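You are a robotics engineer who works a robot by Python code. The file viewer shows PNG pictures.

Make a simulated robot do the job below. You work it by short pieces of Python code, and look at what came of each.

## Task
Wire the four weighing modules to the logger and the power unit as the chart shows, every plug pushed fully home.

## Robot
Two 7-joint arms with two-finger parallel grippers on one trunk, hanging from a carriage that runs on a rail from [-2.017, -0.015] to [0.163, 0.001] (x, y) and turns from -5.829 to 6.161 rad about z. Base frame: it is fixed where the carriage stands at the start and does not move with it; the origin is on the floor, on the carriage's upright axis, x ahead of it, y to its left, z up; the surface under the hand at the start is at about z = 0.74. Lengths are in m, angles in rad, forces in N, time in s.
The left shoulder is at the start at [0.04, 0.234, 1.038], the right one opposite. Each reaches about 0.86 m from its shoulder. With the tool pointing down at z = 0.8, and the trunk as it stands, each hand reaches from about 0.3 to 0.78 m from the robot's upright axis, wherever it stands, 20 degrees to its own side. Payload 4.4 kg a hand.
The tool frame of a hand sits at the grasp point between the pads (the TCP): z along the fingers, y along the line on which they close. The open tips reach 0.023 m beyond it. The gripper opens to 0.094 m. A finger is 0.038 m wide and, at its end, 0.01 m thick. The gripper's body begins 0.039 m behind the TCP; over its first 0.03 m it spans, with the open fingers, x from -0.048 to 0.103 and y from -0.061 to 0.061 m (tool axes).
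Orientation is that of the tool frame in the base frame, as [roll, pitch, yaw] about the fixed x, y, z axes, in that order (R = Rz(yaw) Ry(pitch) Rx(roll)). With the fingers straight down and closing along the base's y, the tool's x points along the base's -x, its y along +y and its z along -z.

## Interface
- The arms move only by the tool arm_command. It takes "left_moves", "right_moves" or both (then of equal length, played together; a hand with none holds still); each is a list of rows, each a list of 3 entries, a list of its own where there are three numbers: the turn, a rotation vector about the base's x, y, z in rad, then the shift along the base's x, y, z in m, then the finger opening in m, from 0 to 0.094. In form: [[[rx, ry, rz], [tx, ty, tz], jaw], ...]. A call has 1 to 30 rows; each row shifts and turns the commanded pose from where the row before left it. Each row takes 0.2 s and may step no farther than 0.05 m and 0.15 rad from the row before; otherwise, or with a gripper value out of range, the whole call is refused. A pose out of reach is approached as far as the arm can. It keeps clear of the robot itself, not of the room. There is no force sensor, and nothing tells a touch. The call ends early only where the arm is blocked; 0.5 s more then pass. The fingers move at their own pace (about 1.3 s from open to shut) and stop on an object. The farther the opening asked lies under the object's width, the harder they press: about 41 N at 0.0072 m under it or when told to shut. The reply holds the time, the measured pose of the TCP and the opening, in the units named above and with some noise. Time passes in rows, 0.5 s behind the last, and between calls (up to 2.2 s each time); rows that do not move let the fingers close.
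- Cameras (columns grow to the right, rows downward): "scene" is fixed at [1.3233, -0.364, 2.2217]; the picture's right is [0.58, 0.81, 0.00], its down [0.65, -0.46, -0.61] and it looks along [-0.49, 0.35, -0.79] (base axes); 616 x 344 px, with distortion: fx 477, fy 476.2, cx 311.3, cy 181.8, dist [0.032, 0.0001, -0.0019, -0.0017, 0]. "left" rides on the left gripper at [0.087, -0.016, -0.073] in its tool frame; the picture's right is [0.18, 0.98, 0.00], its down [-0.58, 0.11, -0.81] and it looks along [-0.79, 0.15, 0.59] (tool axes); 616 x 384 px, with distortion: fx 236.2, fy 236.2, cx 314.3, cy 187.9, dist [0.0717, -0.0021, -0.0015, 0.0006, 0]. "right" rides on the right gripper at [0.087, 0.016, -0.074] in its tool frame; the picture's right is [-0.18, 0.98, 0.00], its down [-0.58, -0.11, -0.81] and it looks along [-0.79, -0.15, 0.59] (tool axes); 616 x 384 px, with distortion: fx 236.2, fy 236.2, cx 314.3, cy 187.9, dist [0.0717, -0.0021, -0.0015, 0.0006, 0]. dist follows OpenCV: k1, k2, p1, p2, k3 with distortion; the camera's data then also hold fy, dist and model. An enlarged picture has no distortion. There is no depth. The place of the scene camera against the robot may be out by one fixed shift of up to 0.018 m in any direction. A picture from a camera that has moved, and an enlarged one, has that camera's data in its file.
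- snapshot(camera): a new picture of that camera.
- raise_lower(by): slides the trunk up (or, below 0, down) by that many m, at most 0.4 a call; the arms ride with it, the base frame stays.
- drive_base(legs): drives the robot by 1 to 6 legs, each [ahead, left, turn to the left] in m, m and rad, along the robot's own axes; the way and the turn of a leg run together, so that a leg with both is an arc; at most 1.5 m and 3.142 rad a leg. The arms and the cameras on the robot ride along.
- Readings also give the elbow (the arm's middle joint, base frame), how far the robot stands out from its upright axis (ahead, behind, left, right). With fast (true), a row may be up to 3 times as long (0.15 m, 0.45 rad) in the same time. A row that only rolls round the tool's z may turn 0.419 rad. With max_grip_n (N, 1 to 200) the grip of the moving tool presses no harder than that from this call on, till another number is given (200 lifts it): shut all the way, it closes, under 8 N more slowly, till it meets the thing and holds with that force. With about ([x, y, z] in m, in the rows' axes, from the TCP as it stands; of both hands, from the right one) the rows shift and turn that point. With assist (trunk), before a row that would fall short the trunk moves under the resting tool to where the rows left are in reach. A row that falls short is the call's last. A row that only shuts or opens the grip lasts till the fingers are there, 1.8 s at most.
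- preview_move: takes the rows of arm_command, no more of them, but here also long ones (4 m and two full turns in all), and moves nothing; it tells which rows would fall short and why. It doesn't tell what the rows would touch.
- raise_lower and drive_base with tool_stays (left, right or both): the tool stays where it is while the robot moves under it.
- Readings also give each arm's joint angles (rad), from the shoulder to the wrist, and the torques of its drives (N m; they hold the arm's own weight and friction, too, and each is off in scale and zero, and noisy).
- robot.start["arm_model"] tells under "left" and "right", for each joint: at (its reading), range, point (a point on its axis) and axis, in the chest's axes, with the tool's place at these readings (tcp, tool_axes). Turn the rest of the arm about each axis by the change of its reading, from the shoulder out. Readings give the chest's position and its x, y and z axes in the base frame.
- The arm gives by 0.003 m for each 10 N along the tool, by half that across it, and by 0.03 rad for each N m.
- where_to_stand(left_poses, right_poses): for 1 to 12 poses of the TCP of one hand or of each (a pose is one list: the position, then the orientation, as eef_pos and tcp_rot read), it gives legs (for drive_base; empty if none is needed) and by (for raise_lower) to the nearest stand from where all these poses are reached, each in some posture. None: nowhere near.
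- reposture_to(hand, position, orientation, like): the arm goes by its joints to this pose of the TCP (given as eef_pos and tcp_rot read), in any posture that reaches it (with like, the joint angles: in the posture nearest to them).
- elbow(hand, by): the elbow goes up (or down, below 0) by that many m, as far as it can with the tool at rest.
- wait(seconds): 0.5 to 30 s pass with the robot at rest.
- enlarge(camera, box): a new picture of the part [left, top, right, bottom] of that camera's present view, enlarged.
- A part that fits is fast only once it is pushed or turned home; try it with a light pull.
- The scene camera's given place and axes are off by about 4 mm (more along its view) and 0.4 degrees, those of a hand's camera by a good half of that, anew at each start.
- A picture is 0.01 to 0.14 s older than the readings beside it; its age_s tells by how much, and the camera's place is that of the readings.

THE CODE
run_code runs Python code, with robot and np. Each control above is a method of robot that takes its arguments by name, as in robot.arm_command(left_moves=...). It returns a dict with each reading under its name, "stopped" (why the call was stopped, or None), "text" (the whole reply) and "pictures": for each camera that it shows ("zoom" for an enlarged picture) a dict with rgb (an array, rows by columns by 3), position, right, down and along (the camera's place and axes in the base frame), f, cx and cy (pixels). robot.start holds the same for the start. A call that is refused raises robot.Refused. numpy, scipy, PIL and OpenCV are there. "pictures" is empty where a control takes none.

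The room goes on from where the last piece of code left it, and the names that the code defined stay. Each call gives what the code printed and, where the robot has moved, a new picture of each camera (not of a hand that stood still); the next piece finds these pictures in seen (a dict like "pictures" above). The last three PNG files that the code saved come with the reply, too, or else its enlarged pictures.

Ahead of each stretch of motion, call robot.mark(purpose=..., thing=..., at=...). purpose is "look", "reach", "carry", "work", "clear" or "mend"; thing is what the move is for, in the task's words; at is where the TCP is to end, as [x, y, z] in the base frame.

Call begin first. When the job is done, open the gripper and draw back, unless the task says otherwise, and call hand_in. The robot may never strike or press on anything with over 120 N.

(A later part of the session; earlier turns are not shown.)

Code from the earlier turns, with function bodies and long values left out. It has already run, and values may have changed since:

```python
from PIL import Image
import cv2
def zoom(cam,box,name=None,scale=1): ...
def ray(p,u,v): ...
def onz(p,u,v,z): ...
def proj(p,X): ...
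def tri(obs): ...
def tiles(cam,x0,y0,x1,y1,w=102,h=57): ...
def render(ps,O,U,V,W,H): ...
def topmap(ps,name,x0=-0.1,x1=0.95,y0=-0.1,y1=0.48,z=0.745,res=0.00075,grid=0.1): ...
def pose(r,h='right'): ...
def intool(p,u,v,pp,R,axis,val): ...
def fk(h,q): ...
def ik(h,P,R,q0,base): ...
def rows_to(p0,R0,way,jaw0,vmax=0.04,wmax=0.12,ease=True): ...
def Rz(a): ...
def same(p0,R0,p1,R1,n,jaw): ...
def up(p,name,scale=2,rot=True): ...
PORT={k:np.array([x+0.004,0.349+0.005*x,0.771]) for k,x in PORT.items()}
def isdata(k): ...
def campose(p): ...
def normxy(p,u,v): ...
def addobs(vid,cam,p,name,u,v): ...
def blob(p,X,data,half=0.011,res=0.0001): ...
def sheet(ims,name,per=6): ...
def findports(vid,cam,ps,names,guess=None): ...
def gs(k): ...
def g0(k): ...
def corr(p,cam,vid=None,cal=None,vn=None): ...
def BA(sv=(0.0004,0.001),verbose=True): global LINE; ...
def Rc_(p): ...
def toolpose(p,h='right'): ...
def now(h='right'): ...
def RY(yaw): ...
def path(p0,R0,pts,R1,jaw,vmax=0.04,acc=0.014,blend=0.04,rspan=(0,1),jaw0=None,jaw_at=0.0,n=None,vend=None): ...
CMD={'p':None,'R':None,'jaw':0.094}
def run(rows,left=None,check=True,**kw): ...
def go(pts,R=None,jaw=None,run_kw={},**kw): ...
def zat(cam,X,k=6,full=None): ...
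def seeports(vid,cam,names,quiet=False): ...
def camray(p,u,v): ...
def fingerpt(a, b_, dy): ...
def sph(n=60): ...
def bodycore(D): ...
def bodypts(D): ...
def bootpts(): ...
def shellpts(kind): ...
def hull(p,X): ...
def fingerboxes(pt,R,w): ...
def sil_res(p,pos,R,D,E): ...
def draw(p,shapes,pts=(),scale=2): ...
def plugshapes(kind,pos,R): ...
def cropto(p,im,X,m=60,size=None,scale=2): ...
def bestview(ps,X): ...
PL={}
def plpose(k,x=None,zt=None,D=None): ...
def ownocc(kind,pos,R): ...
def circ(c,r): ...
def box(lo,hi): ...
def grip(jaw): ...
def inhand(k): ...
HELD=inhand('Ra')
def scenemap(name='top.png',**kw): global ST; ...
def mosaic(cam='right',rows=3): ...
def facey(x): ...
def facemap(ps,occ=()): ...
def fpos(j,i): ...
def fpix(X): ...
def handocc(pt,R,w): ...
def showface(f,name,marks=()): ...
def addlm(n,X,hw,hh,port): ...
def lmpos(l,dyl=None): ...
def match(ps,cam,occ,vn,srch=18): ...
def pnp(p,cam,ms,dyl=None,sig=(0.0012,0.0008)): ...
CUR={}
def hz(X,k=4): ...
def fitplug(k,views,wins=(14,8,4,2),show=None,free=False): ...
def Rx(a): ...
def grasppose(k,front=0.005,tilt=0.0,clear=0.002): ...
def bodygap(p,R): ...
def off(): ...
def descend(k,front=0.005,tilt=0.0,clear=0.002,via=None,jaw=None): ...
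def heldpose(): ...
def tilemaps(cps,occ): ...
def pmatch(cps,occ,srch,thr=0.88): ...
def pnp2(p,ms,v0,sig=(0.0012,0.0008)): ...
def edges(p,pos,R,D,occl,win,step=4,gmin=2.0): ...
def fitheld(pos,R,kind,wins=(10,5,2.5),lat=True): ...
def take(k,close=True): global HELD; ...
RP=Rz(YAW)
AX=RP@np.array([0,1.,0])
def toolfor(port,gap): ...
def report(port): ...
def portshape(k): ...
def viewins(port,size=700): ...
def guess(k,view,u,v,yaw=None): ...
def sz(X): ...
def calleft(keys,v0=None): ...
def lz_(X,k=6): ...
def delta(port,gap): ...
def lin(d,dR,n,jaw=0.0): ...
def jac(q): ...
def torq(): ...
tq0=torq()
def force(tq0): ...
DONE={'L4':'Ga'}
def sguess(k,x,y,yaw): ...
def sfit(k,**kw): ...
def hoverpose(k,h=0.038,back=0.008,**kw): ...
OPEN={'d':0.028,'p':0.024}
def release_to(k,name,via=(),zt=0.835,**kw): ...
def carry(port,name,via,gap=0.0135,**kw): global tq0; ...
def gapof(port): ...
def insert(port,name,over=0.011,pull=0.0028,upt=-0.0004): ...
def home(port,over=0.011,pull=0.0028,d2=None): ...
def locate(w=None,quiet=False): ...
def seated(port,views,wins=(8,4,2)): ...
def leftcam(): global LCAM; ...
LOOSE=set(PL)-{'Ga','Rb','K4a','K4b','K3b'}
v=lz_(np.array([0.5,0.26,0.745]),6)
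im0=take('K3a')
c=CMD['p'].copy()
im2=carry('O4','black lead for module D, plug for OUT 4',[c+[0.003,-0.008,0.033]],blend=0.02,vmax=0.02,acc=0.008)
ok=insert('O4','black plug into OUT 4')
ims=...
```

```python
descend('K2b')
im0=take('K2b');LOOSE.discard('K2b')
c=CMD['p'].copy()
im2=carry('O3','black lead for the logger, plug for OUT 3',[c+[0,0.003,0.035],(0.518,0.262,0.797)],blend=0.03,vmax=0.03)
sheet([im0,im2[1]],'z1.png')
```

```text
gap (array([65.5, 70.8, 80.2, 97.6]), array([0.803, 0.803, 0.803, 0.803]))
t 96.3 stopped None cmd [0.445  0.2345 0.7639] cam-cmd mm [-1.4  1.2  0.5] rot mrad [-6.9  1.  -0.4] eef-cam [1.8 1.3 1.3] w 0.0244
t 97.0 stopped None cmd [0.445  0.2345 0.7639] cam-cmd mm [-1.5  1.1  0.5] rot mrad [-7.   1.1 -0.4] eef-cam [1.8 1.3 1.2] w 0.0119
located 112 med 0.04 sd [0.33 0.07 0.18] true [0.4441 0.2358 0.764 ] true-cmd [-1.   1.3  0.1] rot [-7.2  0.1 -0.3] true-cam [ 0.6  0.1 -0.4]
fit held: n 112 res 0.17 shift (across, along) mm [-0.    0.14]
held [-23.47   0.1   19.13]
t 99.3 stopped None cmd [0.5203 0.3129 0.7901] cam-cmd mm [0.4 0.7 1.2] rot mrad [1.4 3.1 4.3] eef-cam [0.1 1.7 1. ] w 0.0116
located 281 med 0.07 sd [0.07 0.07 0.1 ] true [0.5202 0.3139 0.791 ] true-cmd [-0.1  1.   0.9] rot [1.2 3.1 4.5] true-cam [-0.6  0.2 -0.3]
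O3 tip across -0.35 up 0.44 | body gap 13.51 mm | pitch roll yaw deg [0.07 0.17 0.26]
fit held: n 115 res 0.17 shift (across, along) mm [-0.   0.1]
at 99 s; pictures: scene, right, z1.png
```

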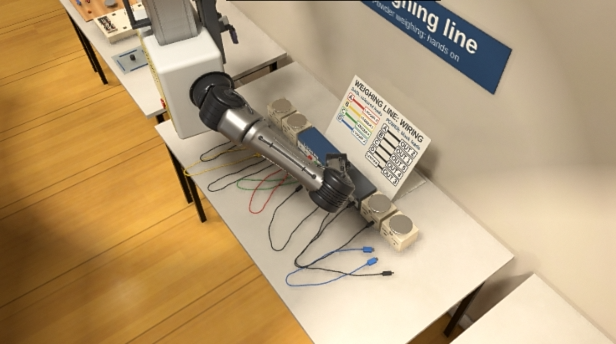

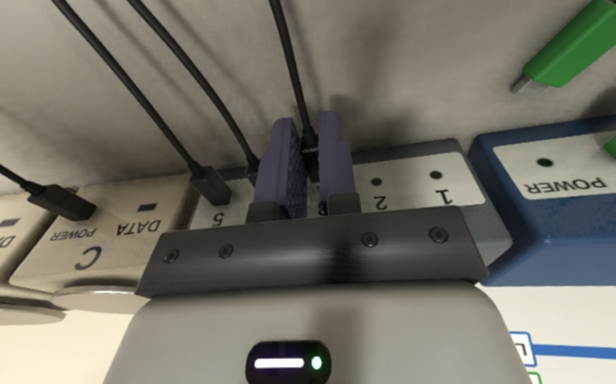

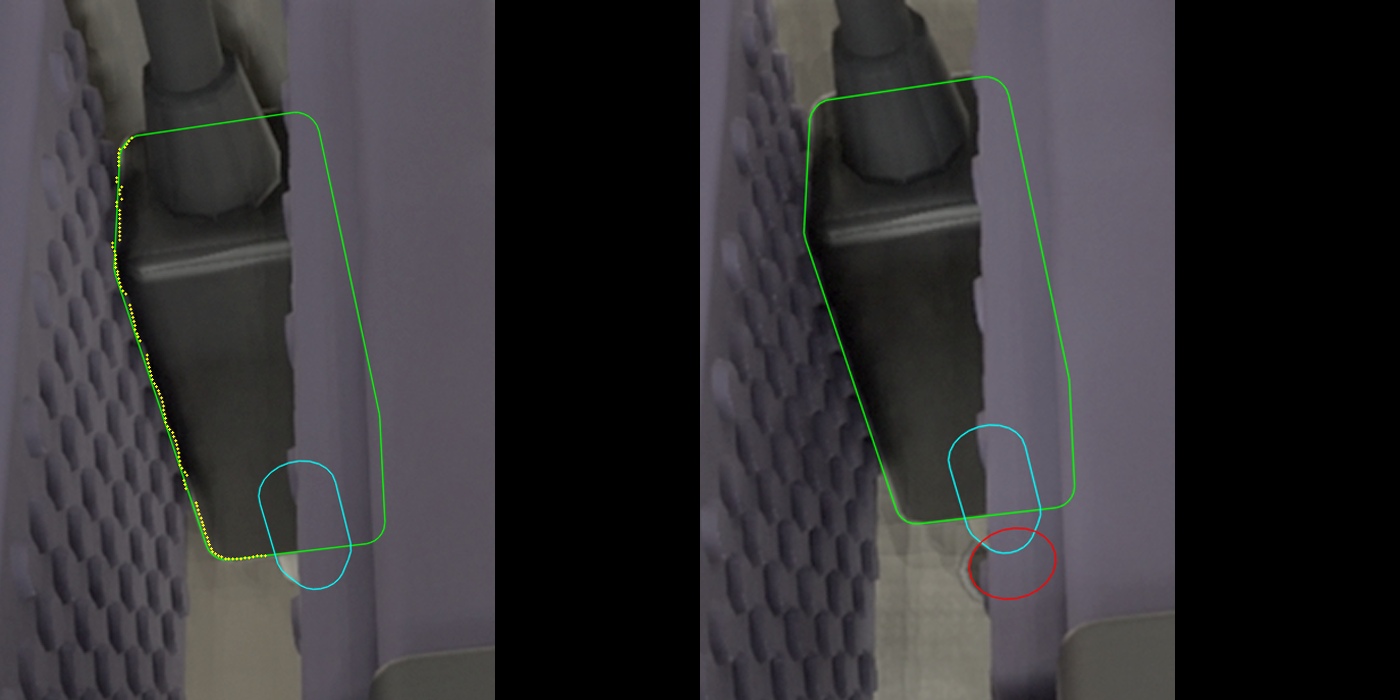

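```python
ok=insert('O3','black plug into OUT 3',upt=-0.0002)
if ok:
    OPEN['d']=0.025
    ims=release_to('Gb','green lead, right plug')
    OPEN['d']=0.028
    full=corr(robot.snapshot(camera='right')['pictures']['right'],'right',vn=CUR['vn'])
    g,Rg=grasppose('Gb');print(bodygap(g,Rg))
    sheet(ims,'z1.png');scenemap();up(zat('left',[0.38,0.27,0.77],5),'z2.png')
```

```text
O3 tip across -0.35 up 0.44 | body gap 13.51 mm | pitch roll yaw deg [0.07 0.17 0.26]
t 100.6 stopped None cmd [0.5206 0.3249 0.7895] cam-cmd mm [-1.2 -3.   1.7] rot mrad [-0.8  3.8  4.8] eef-cam [ 0.7  1.5 -0.6] w 0.0116
O3 tip across 0.30 up 0.07 | body gap 5.48 mm | pitch roll yaw deg [-0.06  0.18  0.2 ]
force on plug N [-1.4  5.6 -2.2]
t 101.5 stopped None cmd [0.5205 0.3382 0.7895] cam-cmd mm [ -0.8 -10.5   1.6] rot mrad [-18.7   4.3   4.3] eef-cam [ 0.7  1.3 -0.3] w 0.0116
O3 tip across 0.33 up 0.01 | body gap -0.29 mm | pitch roll yaw deg [-0.6   0.24  0.21]
force on plug N [-1.  19.7 -7.5]
fit held: n 118 res 0.18 shift (across, along) mm [-0.    0.12]
t 102.4 stopped None cmd [0.5206 0.3244 0.7895] cam-cmd mm [-1.8  3.9  0.9] rot mrad [5.7 2.7 4.9] eef-cam [ 1.6  0.4 -0. ] w 0.0116
O3 tip across 0.32 up 0.12 | body gap -0.30 mm | pitch roll yaw deg [0.3  0.23 0.26]
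force on plug N [-0.8 -1.  -2.2]
HOLDS
t 103.3 stopped None cmd [0.5206 0.3244 0.7895] cam-cmd mm [ 0.3  0.6 -0.9] rot mrad [-0.5  1.7  4.4] eef-cam [-0.3  1.8  1.7] w 0.0216
t 105.3 stopped None cmd [0.3864 0.2849 0.8016] cam-cmd mm [-0.6  0.8 -0.1] rot mrad [-1.8 -0.8  4.7] eef-cam [-0.7  0.8  2.5] w 0.0247
located 162 med 0.06 sd [0.13 0.15 0.14] true [0.3865 0.2849 0.8023] true-cmd [ 0.1 -0.   0.8] rot [-3.2 -1.8  6.1] true-cam [ 0.7 -0.8  0.9]
Gb [0.401  0.3133] yaw -27.0 n [87] med res 0.07 
(array([22.6,  7.9, 57.9, 10. ]), array([0.803, 0.803, 0.803, 0.803]))
at 105 s; pictures: scene, right, z1.png, top.png, z2.png
```

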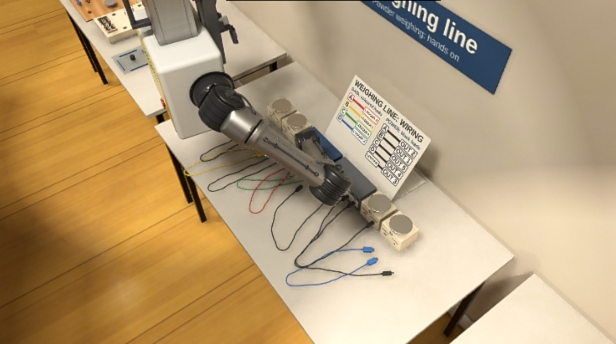

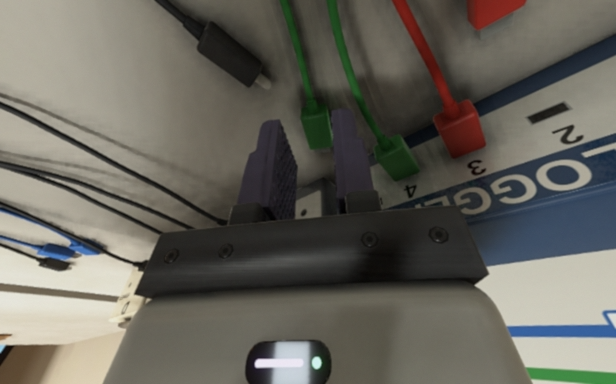

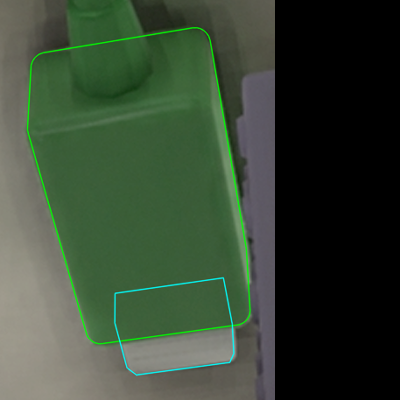

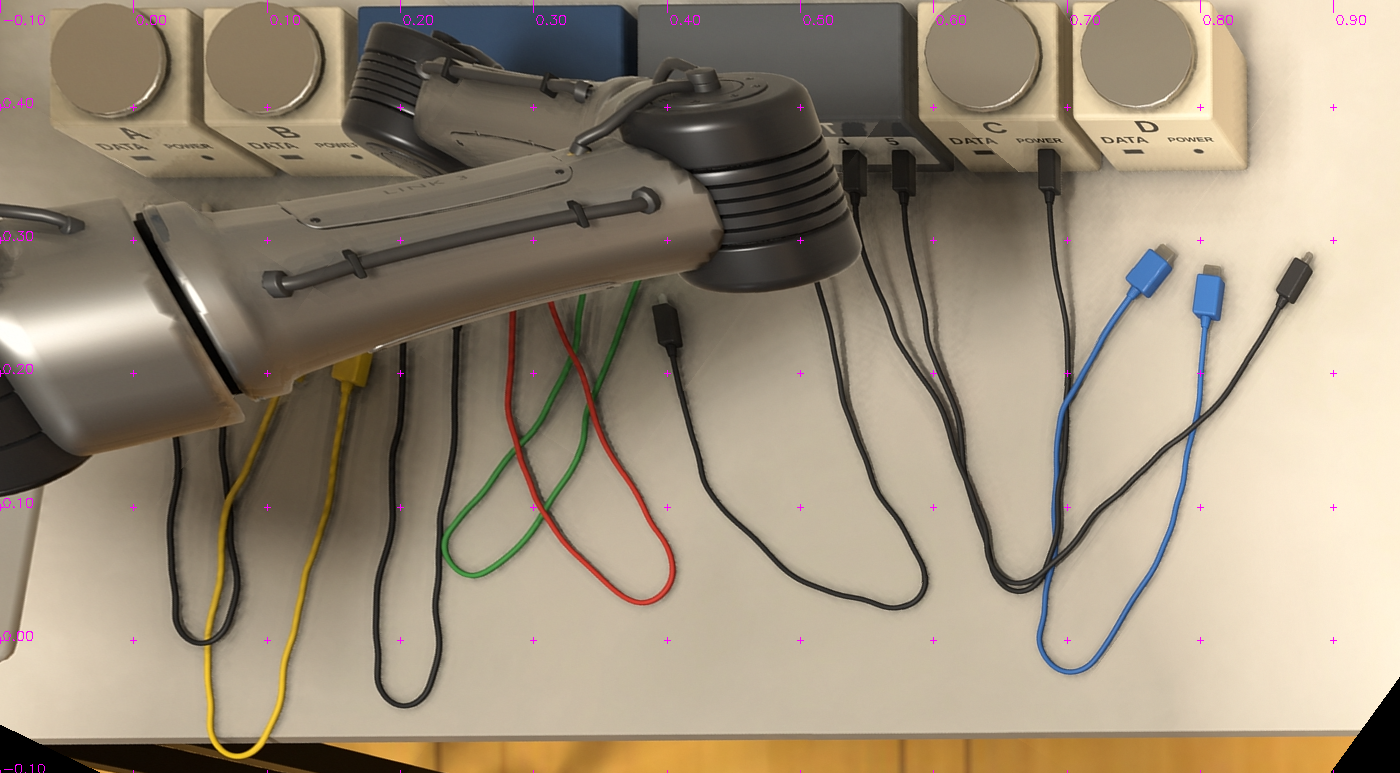

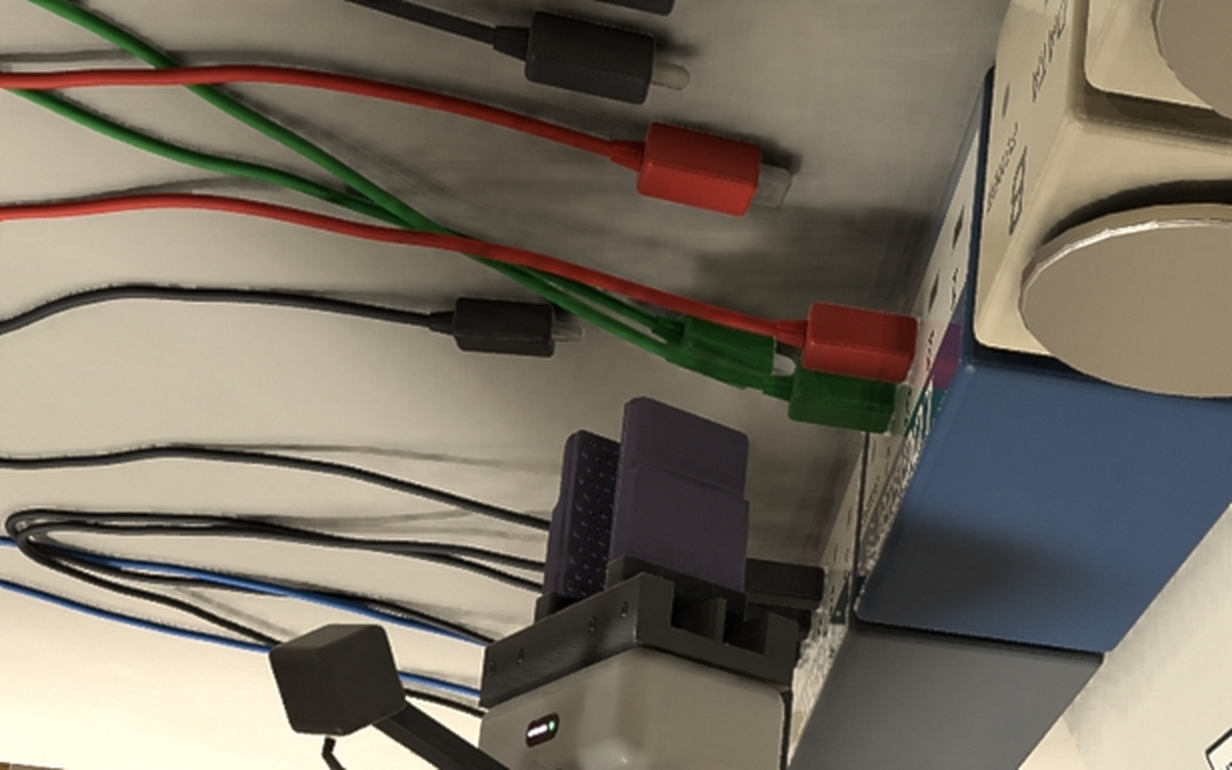

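```python
descend('Gb',via=[(0.001,-0.001,0.02)])
im0=take('Gb');LOOSE.discard('Gb')
c=CMD['p'].copy()
im2=carry('Cd','green lead, plug for module C data',[c+[0.002,-0.012,0.085],(0.52,0.245,0.865),(0.652,0.225,0.84),(0.652,0.26,0.802)])
sheet([im0,im2[1]],'z1.png');scenemap();up(zat('left',[0.38,0.25,0.76],4),'z2.png')
```

```text
gap (array([22.7,  8. , 57.9, 10. ]), array([0.803, 0.803, 0.803, 0.803]))
t 106.6 stopped None cmd [0.3901 0.2919 0.7628] cam-cmd mm [-0.8 -0.3  0.2] rot mrad [-2.8  0.5 -3.5] eef-cam [-0.6  1.1  0.4] w 0.0247
t 107.3 stopped None cmd [0.3901 0.2919 0.7628] cam-cmd mm [-0.9  0.7 -1.2] rot mrad [-2.5  1.5 -0.2] eef-cam [ 0.  -0.1  2. ] w 0.0165
located 58 med 0.06 sd [0.12 0.25 0.13] true [0.39   0.2914 0.7628] true-cmd [-0.1 -0.6  0. ] rot [-2.6  1.  -0.1] true-cam [ 0.7 -1.3  1.3]
fit held: n 164 res 0.05 shift (across, along) mm [-0.32 -0.29]
held [-24.33   0.42  18.09]
t 111.1 stopped None cmd [0.6516 0.3128 0.789 ] cam-cmd mm [-0.4  1.  -0.1] rot mrad [-0.2  4.8 -2. ] eef-cam [0.3 1.5 2.1] w 0.0167
located 202 med 0.05 sd [0.14 0.07 0.12] true [0.6519 0.3131 0.79  ] true-cmd [0.3 0.3 1.1] rot [-0.8  4.3 -0.8] true-cam [ 0.6 -0.8  1.2]
Cd tip across 0.21 up 0.53 | body gap 14.24 mm | pitch roll yaw deg [-0.04  0.25 -0.05]
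fit held: n 164 res 0.03 shift (across, along) mm [0.01 0.04]
at 111 s; pictures: scene, right, z1.png, top.png, z2.png
```

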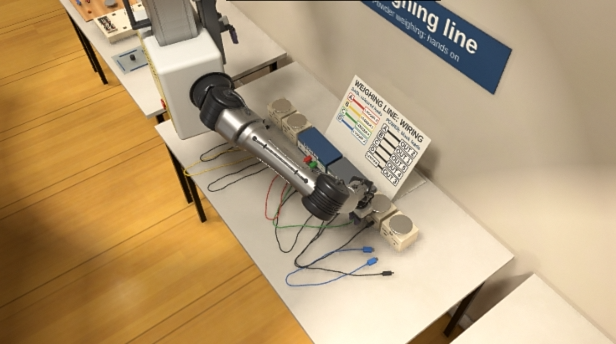

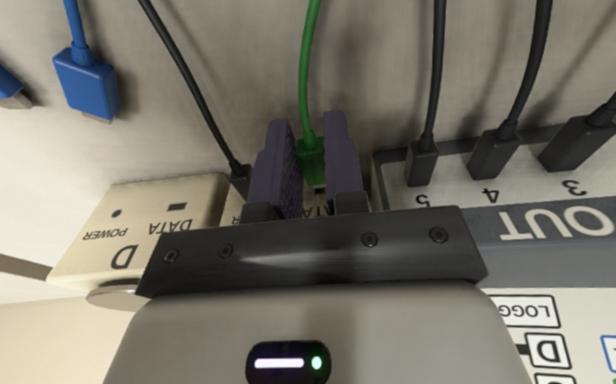

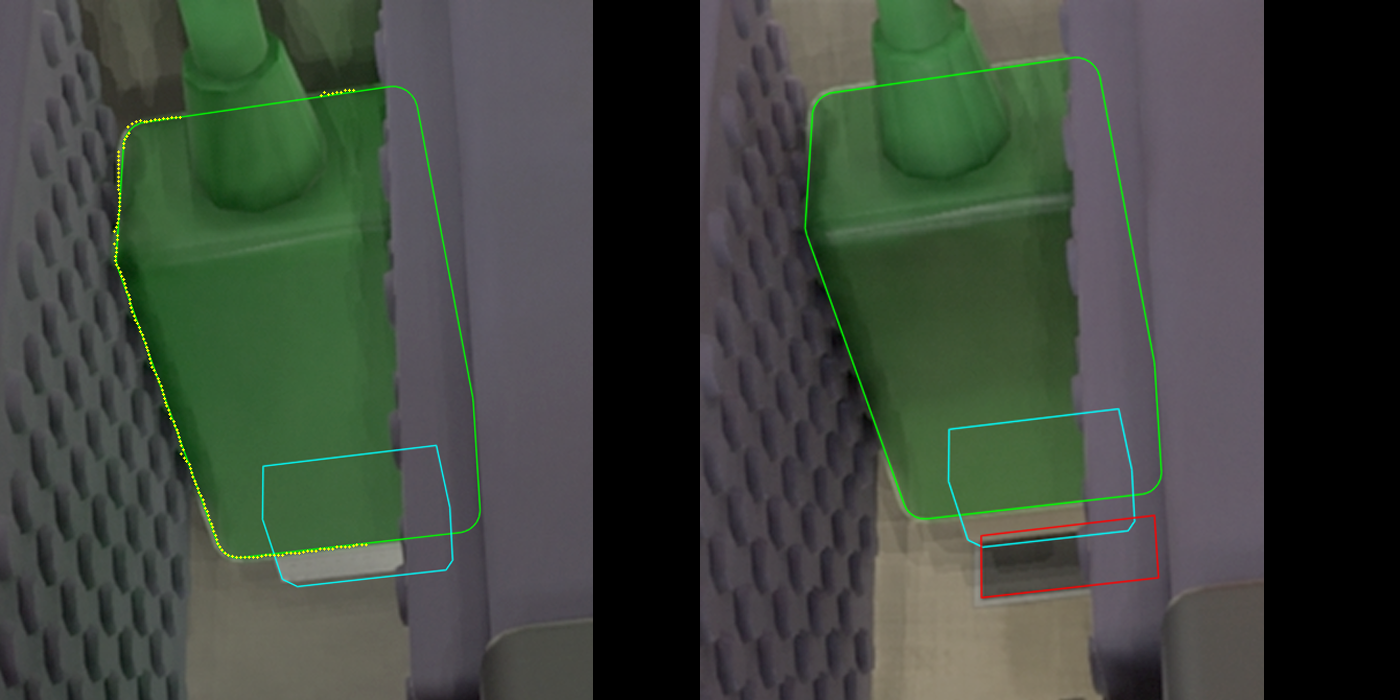

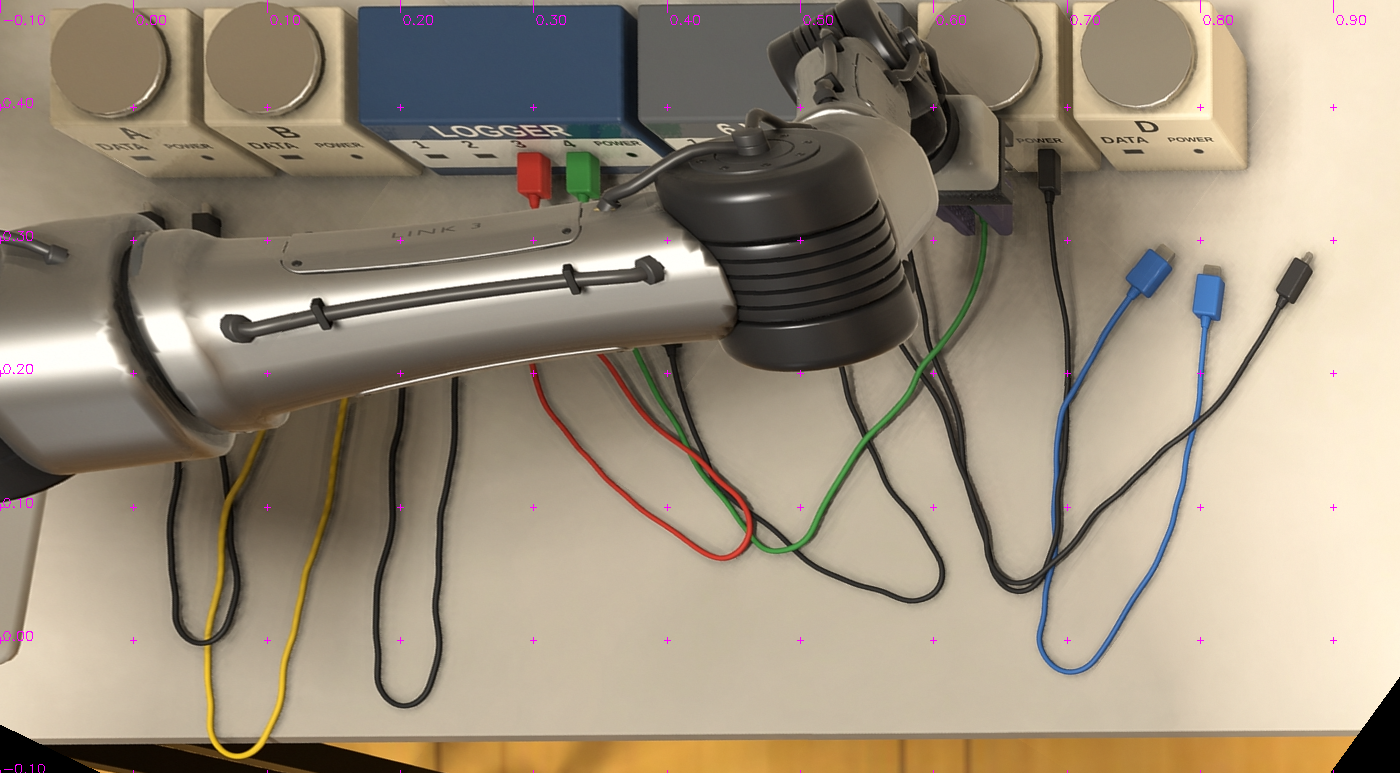

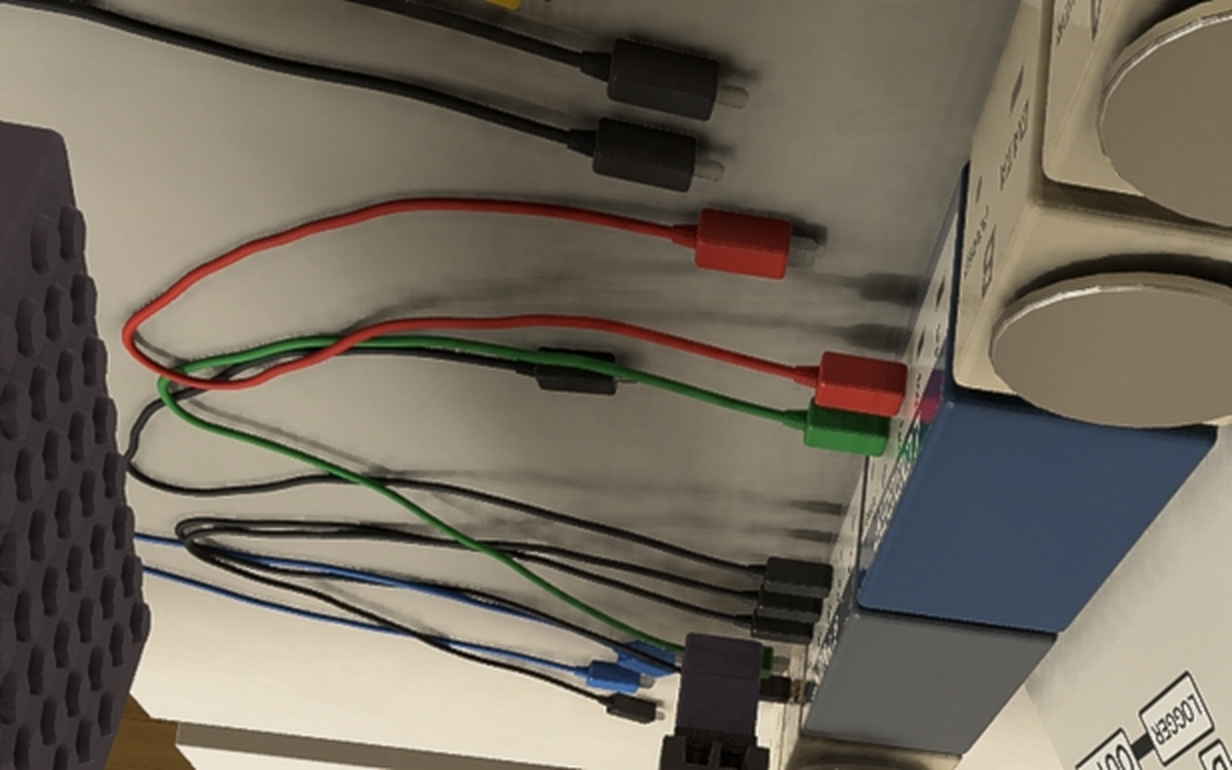

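```python
ok=insert('Cd','green plug into module C data',upt=-0.0002)
if ok:
    LK=['K0a','K0b','Ya','Yb','K1a','K1b']
    sguess('K2a',0.40,0.234,10)
    OPEN['p']=0.021
    ims=release_to('K2a','black lead for the logger, left plug',h=0.045,back=-0.002)
    OPEN['p']=0.024
    sheet(ims,'z1.png');scenemap();
    g,Rg=grasppose('K2a');v=hz(g-[0,0.01,0.02],2.2)
    Image.fromarray(draw(v,[(b_[b_[:,2]<0.742],(255,0,255)) for b_ in fingerboxes(g,Rg,0.021)[0:4:2]])).save('z2.png')
```

```text
Cd tip across 0.21 up 0.53 | body gap 14.24 mm | pitch roll yaw deg [-0.04  0.25 -0.05]
t 112.2 stopped None cmd [0.6513 0.3255 0.7883] cam-cmd mm [-0.1 -2.6  1.2] rot mrad [0.4 4.1 0. ] eef-cam [ 0.4  1.1 -0.1] w 0.0167
Cd tip across -0.20 up 0.12 | body gap 5.01 mm | pitch roll yaw deg [-0.17  0.25  0.01]
force on plug N [ 1.8  8.3 -4.2]
t 113.5 stopped None cmd [0.6512 0.3388 0.7883] cam-cmd mm [ -0.2 -10.8   1.5] rot mrad [-8.8  2.5  0.1] eef-cam [ 0.7  0.8 -0.3] w 0.0167
Cd tip across 0.03 up 0.05 | body gap -0.23 mm | pitch roll yaw deg [-0.18  0.14  0.05]
force on plug N [ 1.5 20.8 -9.3]
fit held: n 164 res 0.05 shift (across, along) mm [0.   0.18]
t 114.3 stopped None cmd [0.6513 0.325  0.7883] cam-cmd mm [0.7 3.2 1.7] rot mrad [ 4.7 -1.5  0.3] eef-cam [-0.4  0.4 -0.5] w 0.0167
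Cd tip across 0.02 up 0.15 | body gap -0.20 mm | pitch roll yaw deg [ 0.06 -0.02  0.04]
force on plug N [-1.2 -1.9  0.4]
HOLDS
t 115.2 stopped None cmd [0.6513 0.325  0.7883] cam-cmd mm [0.1 0.7 0.5] rot mrad [-3.7  2.1 -1.4] eef-cam [-0.3  2.1  1.4] w 0.0257
Traceback (most recent call last):
  File "code58", line 7, in <module>
    ims=release_to('K2a','black lead for the logger, left plug',h=0.045,back=-0.002)
  File "code41", line 15, in release_to
    robot.mark(purpose='reach',thing=name,at=grasppose(k,**kw)[0].tolist())
                                             ~~~~~~~~~^^^^^^^^
TypeError: grasppose() got an unexpected keyword argument 'h'
at 115 s; pictures: scene, right, 1274_zoom.png, 1275_zoom.png, 1276_zoom.png
```

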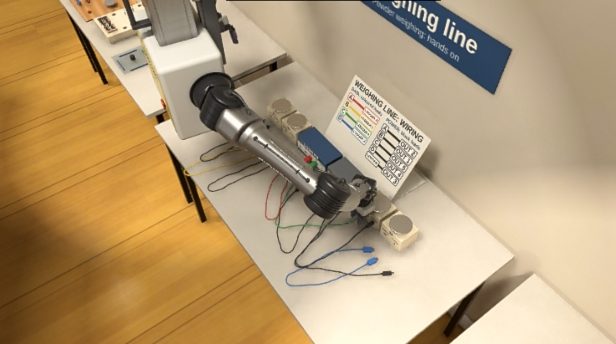

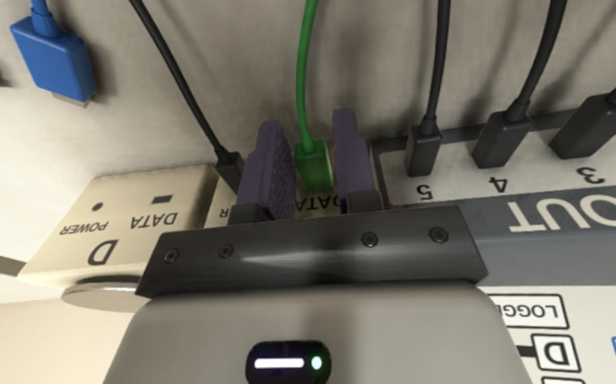

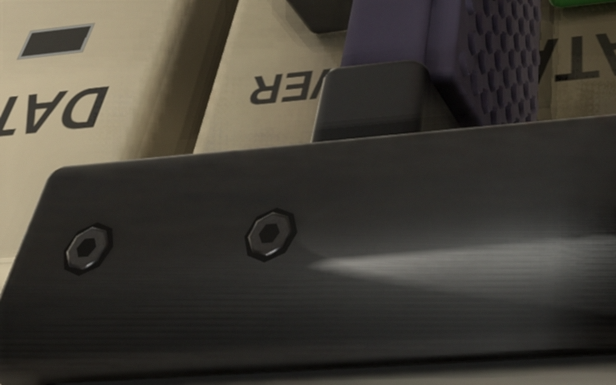

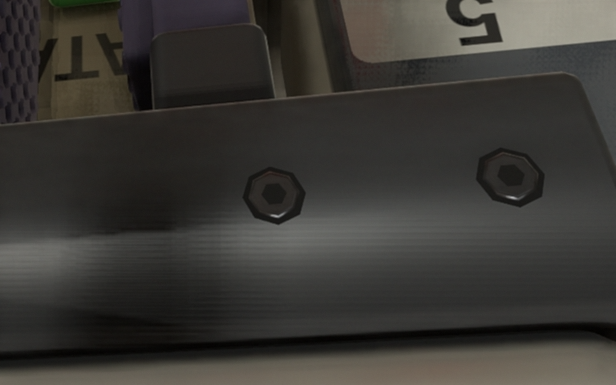

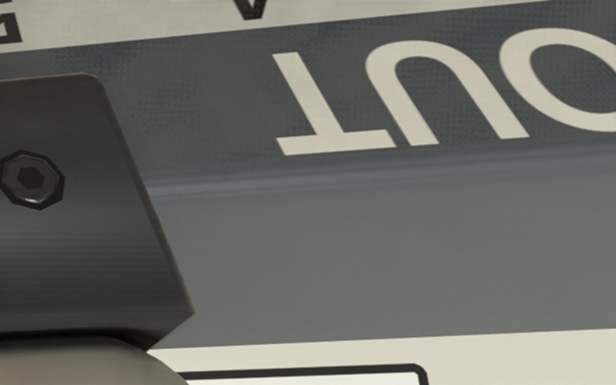

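```python
def release_to(k,name,via=(),zt=0.835,h=0.038,back=0.008,jaw=None,**kw):
    c=CMD['p'].copy();w=OPEN[HELD['kind']]-0.002
    hp,Rg=hoverpose(k,h,back,**kw);gp=grasppose(k,**kw)[0]
    if CMD['jaw']<0.005:
        robot.mark(purpose='clear',thing='plug that is home',at=(c+[0,-0.008,0.035]).tolist());grip(w)
    else: w=CMD['jaw']
    robot.mark(purpose='reach',thing=name,at=gp.tolist())
    a=c+[0,-0.008,0];a[2]=zt;b_=hp.copy();b_[2]=zt
    pts=[a]+[np.array(v) for v in via]+([b_] if np.linalg.norm(b_-a)>0.07 else [])+[hp]
    Lt=sum(np.linalg.norm(u-v) for u,v in zip([c]+pts[:-1],pts))
    go(pts,Rg,OPEN[PL[k]['kind']] if jaw is None else jaw,jaw0=w,jaw_at=min(0.5,0.04/Lt),rspan=(min(0.4,0.03/Lt),0.95),blend=0.03)
    locate()
    return fitplug(k,[(hz(plpose(k)[0]-Rz(PL[k]['x'][2])@[0,.012,0]),CUR['occ'])])
OPEN['p']=0.024
def footprint(k,w,name,**kw):
    g,Rg=grasppose(k,**kw);v=hz(g-[0,0.01,0.02],2.2)
    Image.fromarray(draw(v,[(b_[b_[:,2]<g[2]-0.015],(255,0,255)) for b_ in fingerboxes(g,Rg,w)[0:4:2]])).save(name)
ims=release_to('K2a','black lead for the logger, left plug',h=0.045,back=0.0,jaw=0.021)
sheet(ims,'z1.png');scenemap();footprint('K2a',0.021,'z2.png')
```

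```text
t 117.8 stopped None cmd [0.4016 0.2248 0.8086] cam-cmd mm [-2.1  0.2  0.4] rot mrad [ 0.6 -4.2  1.8] eef-cam [ 0.2 -0.5  2.4] w 0.0206
located 216 med 0.05 sd [0.29 0.08 0.17] true [0.4006 0.2243 0.8092] true-cmd [-1.  -0.6  0.7] rot [ 0.7 -5.   0.7] true-cam [ 1.1 -0.7  0.3]
K2a [0.3986 0.2502] yaw 10.1 n [118] med res 0.04
at 118 s; pictures: scene, right, z1.png, top.png, z2.png
```

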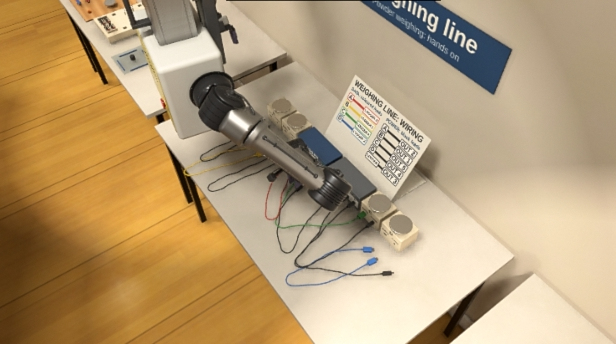

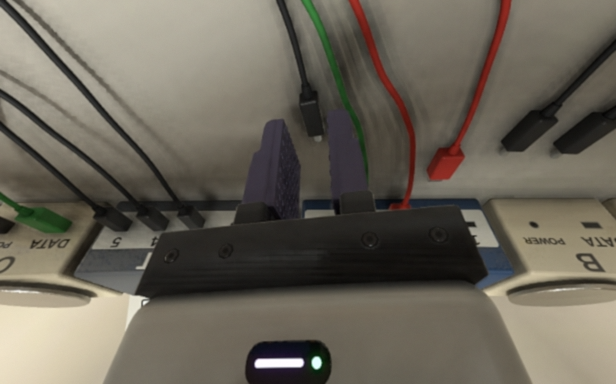

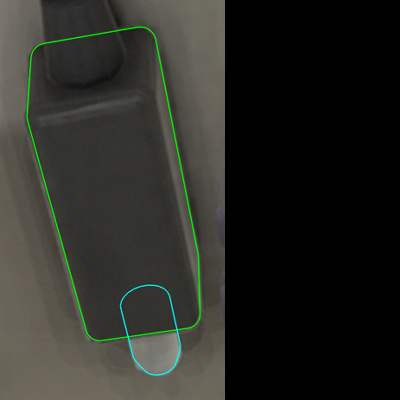

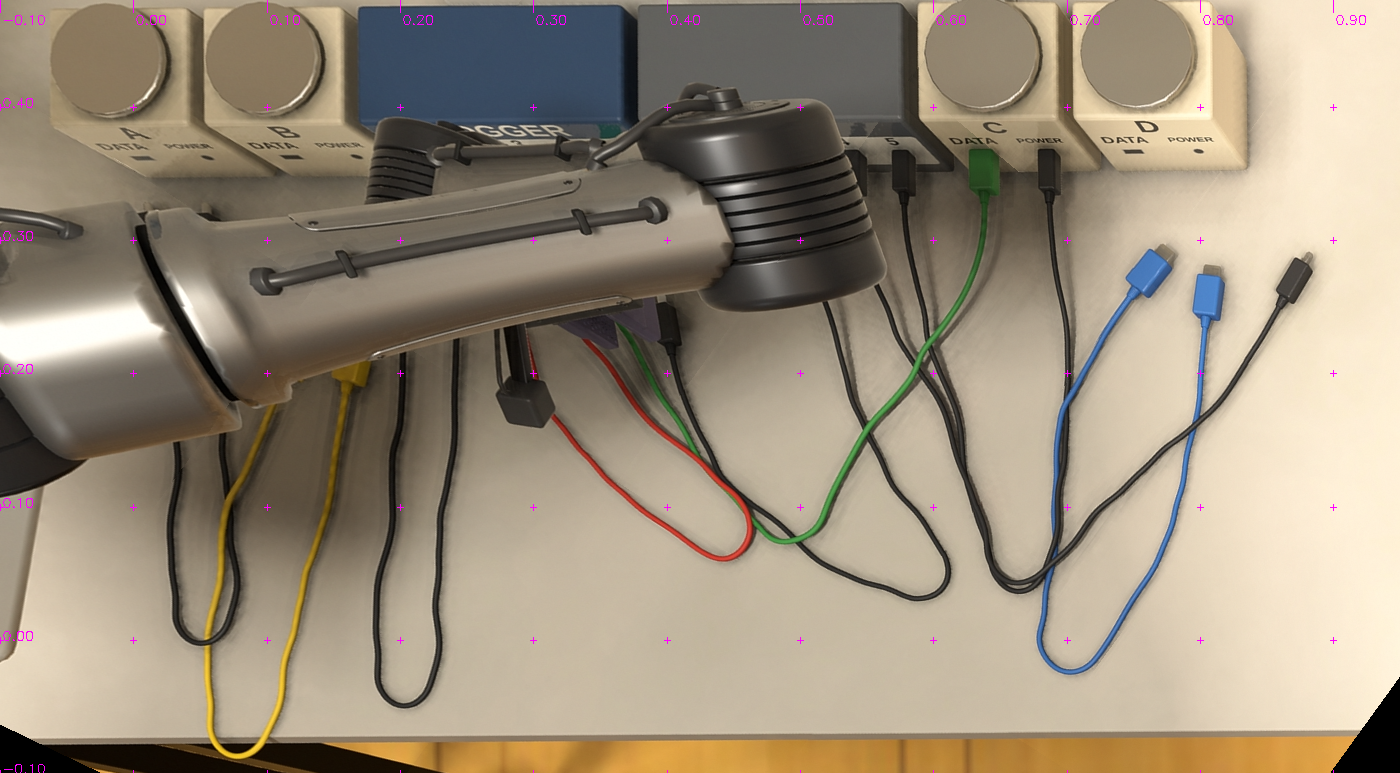

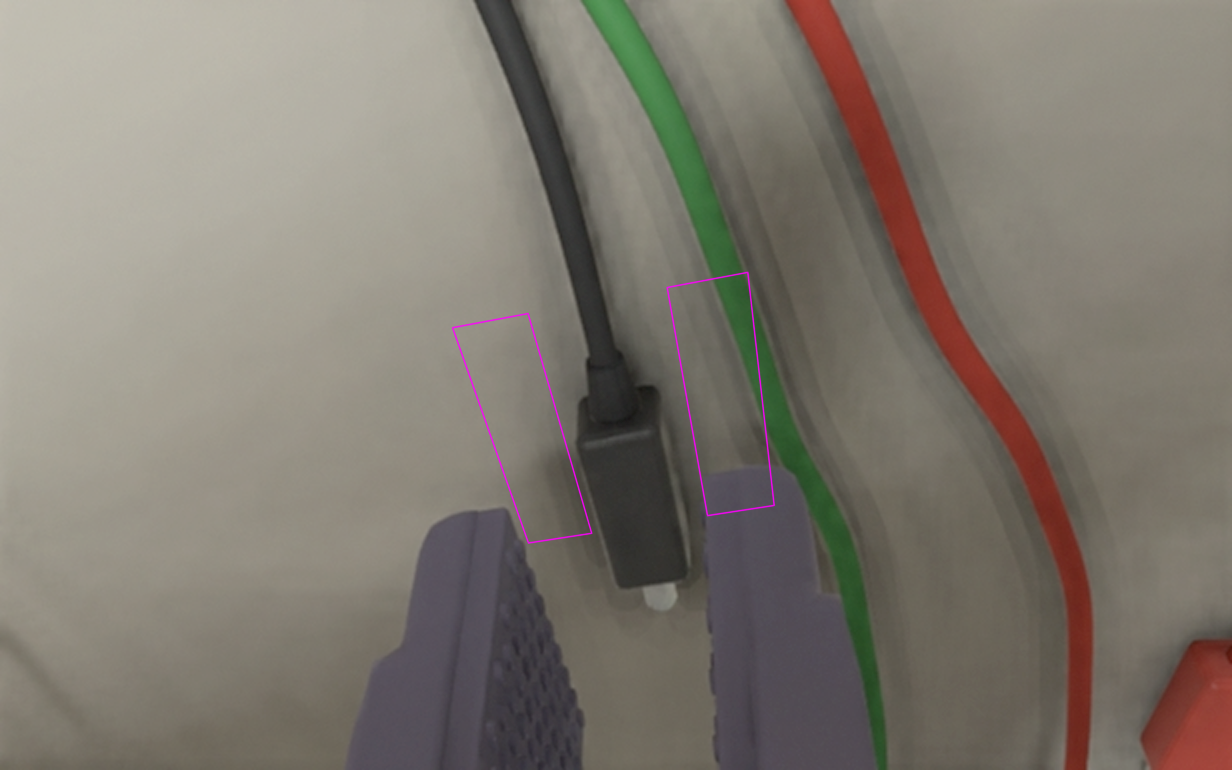

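```python
Rk=Rz(PL['K2a']['x'][2])
g,Rg=grasppose('K2a',0.004);g=g+Rk@[0.0015,0,0]+off()
go([g+Rk@[0.0005,0.016,0.02],g+Rk@[0.0005,0.016,0.001],g],Rg,vmax=0.015,acc=0.009,vend=0.005,blend=0.008)
im0=take('K2a');LOOSE.discard('K2a')
full=robot.snapshot(camera='right')['pictures']['right'];up(hz(CUR['p']-[0,0.01,0.02],2.2),'z2.png')
sheet([im0],'z1.png')
```

```text
t 119.5 stopped None cmd [0.4051 0.2284 0.7629] cam-cmd mm [-0.1  0.2  0.8] rot mrad [ 1.3 -4.1  0.6] eef-cam [-1.   2.   0.1] w 0.0206
t 120.3 stopped None cmd [0.4051 0.2284 0.7629] cam-cmd mm [-0.2  0.1  0.8] rot mrad [ 1.1 -4.1  0.6] eef-cam [-1.   2.1  0.2] w 0.0115
located 43 med 0.04 sd [0.42 0.08 0.19] true [0.405  0.2299 0.7633] true-cmd [-0.2  1.5  0.4] rot [ 1.1 -4.5 -0.4] true-cam [ 0.   1.4 -0.4]
fit held: n 77 res 0.15 shift (across, along) mm [-0.    0.71]
held [-21.81   0.1   18.62]
at 120 s; pictures: scene, right, z2.png, z1.png
```

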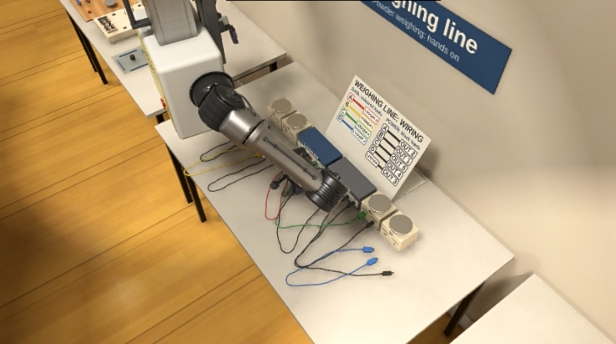

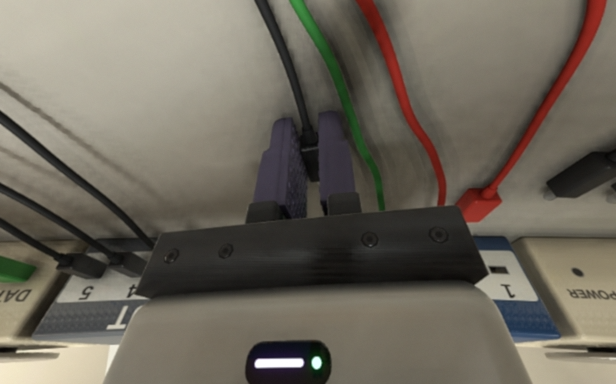

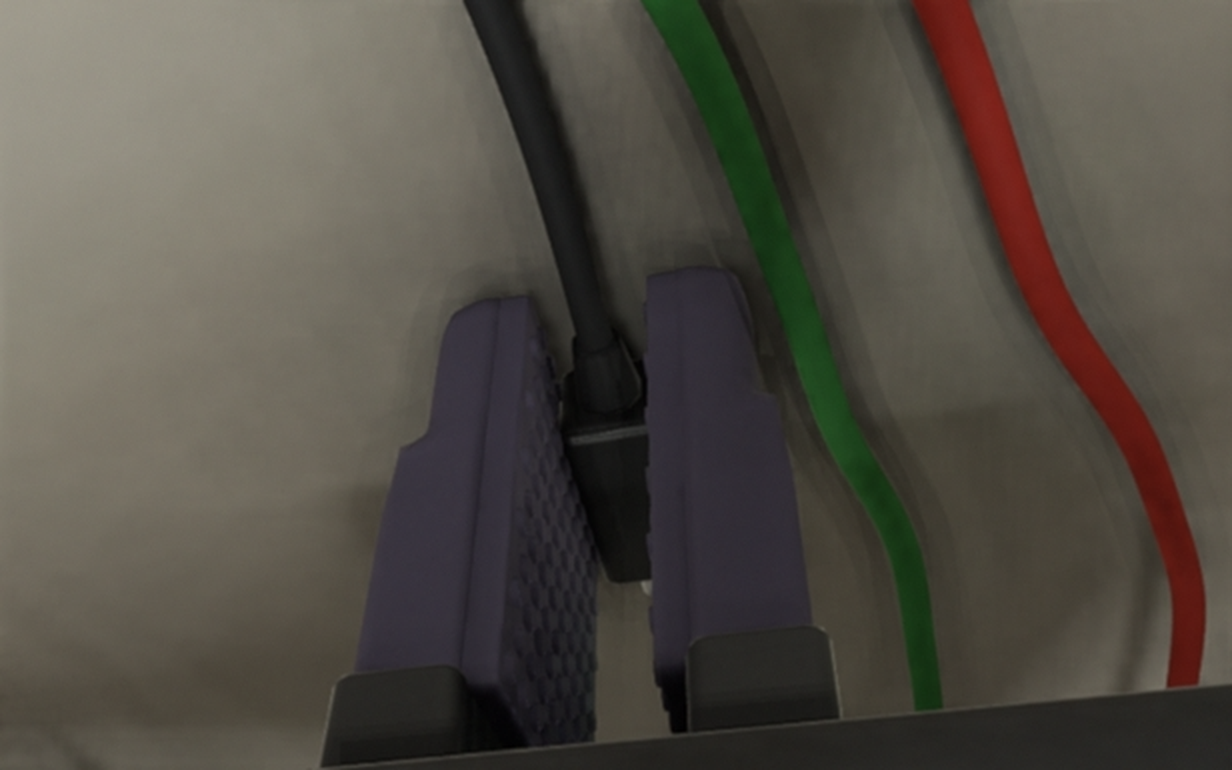

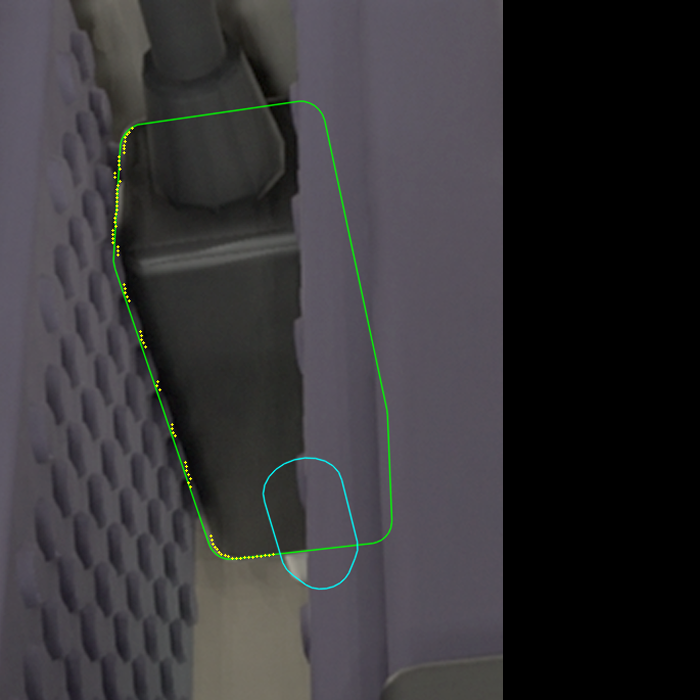

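```python
c=CMD['p'].copy()
im2=carry('Lp','black lead, plug for the logger power port',[c+[-0.001,0.012,0.032]],blend=0.025,vmax=0.025,acc=0.009)
sheet([im2[1]],'z1.png')
```

```text
t 122.2 stopped None cmd [0.3924 0.3135 0.7894] cam-cmd mm [-1.3  0.1  0. ] rot mrad [-2.9 -0.1  3.2] eef-cam [1.4 1.5 1.8] w 0.0115
located 330 med 0.07 sd [0.11 0.08 0.12] true [0.3924 0.3143 0.7895] true-cmd [0.  0.7 0.1] rot [-4.1 -1.6  3.1] true-cam [1.3 0.6 0.1]
Lp tip across -0.04 up -0.52 | body gap 13.85 mm | pitch roll yaw deg [-0.24 -0.09  0.18]
fit held: n 109 res 0.11 shift (across, along) mm [-0.    0.02]
at 122 s; pictures: scene, right, z1.png
```

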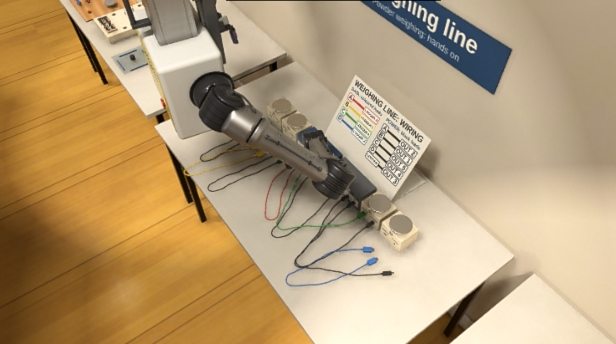

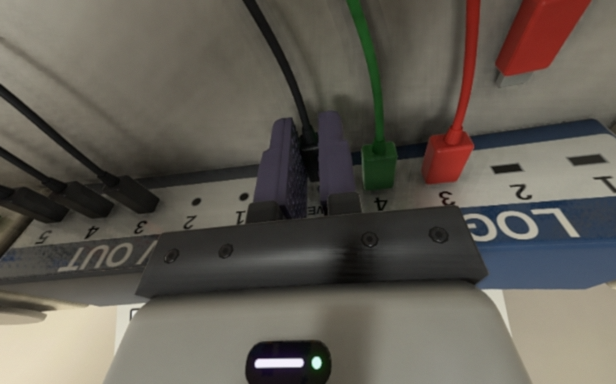

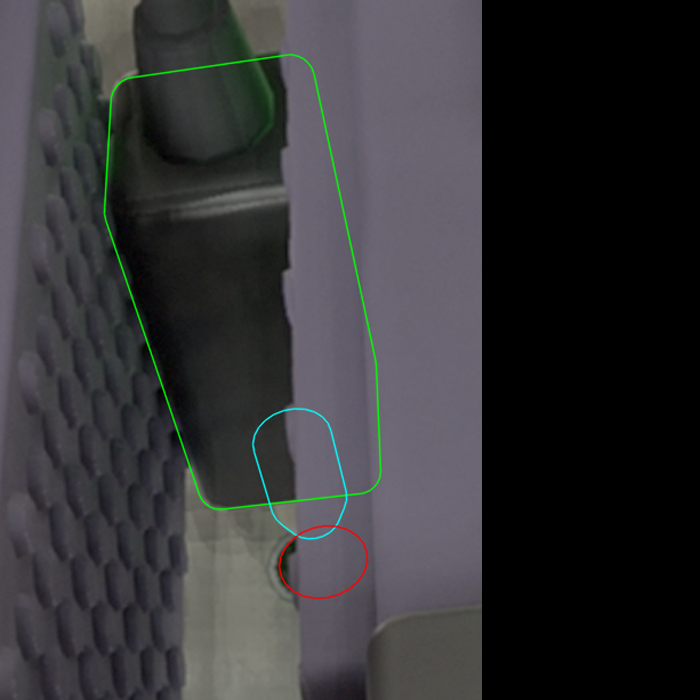

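```python
def home(port,over=0.011,pull=0.0034,d2=None):
    d2=0.0015+0.0008+over if d2 is None else d2
    run(lin(AX*d2,Rx(0.016),4),check=False);locate(quiet=True);e=report(port);F=force(tq0);g1=gapof(port)
    pos,im=fitheld(*heldpose(),HELD['kind'],lat=False);slip=(RP.T@(pos-heldpose()[0]))[1]
    CUR['im']=im
    k=g1-slip-e[2];print('seat figure %.2f (home is about -0.5)'%(k*1e3))
    if k>0.0001: print('NOT HOME');return False
    run(lin(-AX*(over+pull),Rx(-0.016),3),check=False);locate(quiet=True);report(port);force(tq0)
    ok=abs(gapof(port)-g1)<0.0004;print('HOLDS' if ok else 'MOVED')
    if ok: DONE[port]=HELD['k']
    return ok
ok=insert('Lp','black plug into the logger power port',upt=-0.0002)
if ok:
    ims=release_to('K1b','black lead for module B, right plug')
    ims+=seated('Lp',[(hz(PORT['Lp']-AX*0.015),CUR['occ'])])
    sheet([cv2.resize(i,(400,400)) for i in ims],'z1.png');footprint('K1b',0.024,'z2.png');scenemap()
```

```text
Lp tip across -0.04 up -0.52 | body gap 13.85 mm | pitch roll yaw deg [-0.24 -0.09  0.18]
t 123.5 stopped None cmd [0.3923 0.3259 0.7897] cam-cmd mm [ 0.5 -3.8  0.7] rot mrad [-7.9 -1.5 -0.4] eef-cam [-1.3  1.4 -0.2] w 0.0115
Lp tip across 0.44 up 0.08 | body gap 5.47 mm | pitch roll yaw deg [-0.54 -0.18 -0.  ]
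force on plug N [-1.8  5.3  0.4]
t 124.5 stopped None cmd [0.3922 0.3392 0.7897] cam-cmd mm [ -0.  -11.2   1.2] rot mrad [-16.5  -0.8   0.1] eef-cam [-0.5  1.3 -0.2] w 0.0115
Lp tip across 0.45 up 0.05 | body gap -0.20 mm | pitch roll yaw deg [-0.2  -0.29  0.01]
force on plug N [-0.9 20.9 -7.8]
fit held: n 83 res 0.13 shift (across, along) mm [-0.    0.08]
seat figure -0.33 (home is about -0.5)
t 125.4 stopped None cmd [0.3923 0.3254 0.7897] cam-cmd mm [-0.5  2.8  1.1] rot mrad [ 3. -2. -2.] eef-cam [-0.1  0.9 -0.1] w 0.0115
Lp tip across 0.46 up 0.12 | body gap -0.16 mm | pitch roll yaw deg [ 0.06 -0.3  -0.02]
force on plug N [-1.  -2.7  2.1]
HOLDS
t 126.3 stopped None cmd [0.3923 0.3254 0.7897] cam-cmd mm [-1.   0.5  1.3] rot mrad [-2.8  4.  -1.7] eef-cam [-0.6  0.8  0.1] w 0.0216
t 128.5 stopped None cmd [0.2443 0.2378 0.8016] cam-cmd mm [0.7 1.1 1.8] rot mrad [-5.8 -0.5  4. ] eef-cam [-2.   1.2  0.4] w 0.0241
located 157 med 0.06 sd [0.27 0.13 0.22] true [0.2452 0.2397 0.8029] true-cmd [0.9 1.8 1.3] rot [-6.5 -0.9  4.8] true-cam [ 0.2  0.7 -0.4]
K1b [0.2472 0.27  ] yaw -5.1 n [108] med res 0.03 
Lp seated: gap 0.13 mm across -0.00 up -0.00 n [24] res 0.03
at 128 s; pictures: scene, right, z1.png, z2.png, top.png
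```

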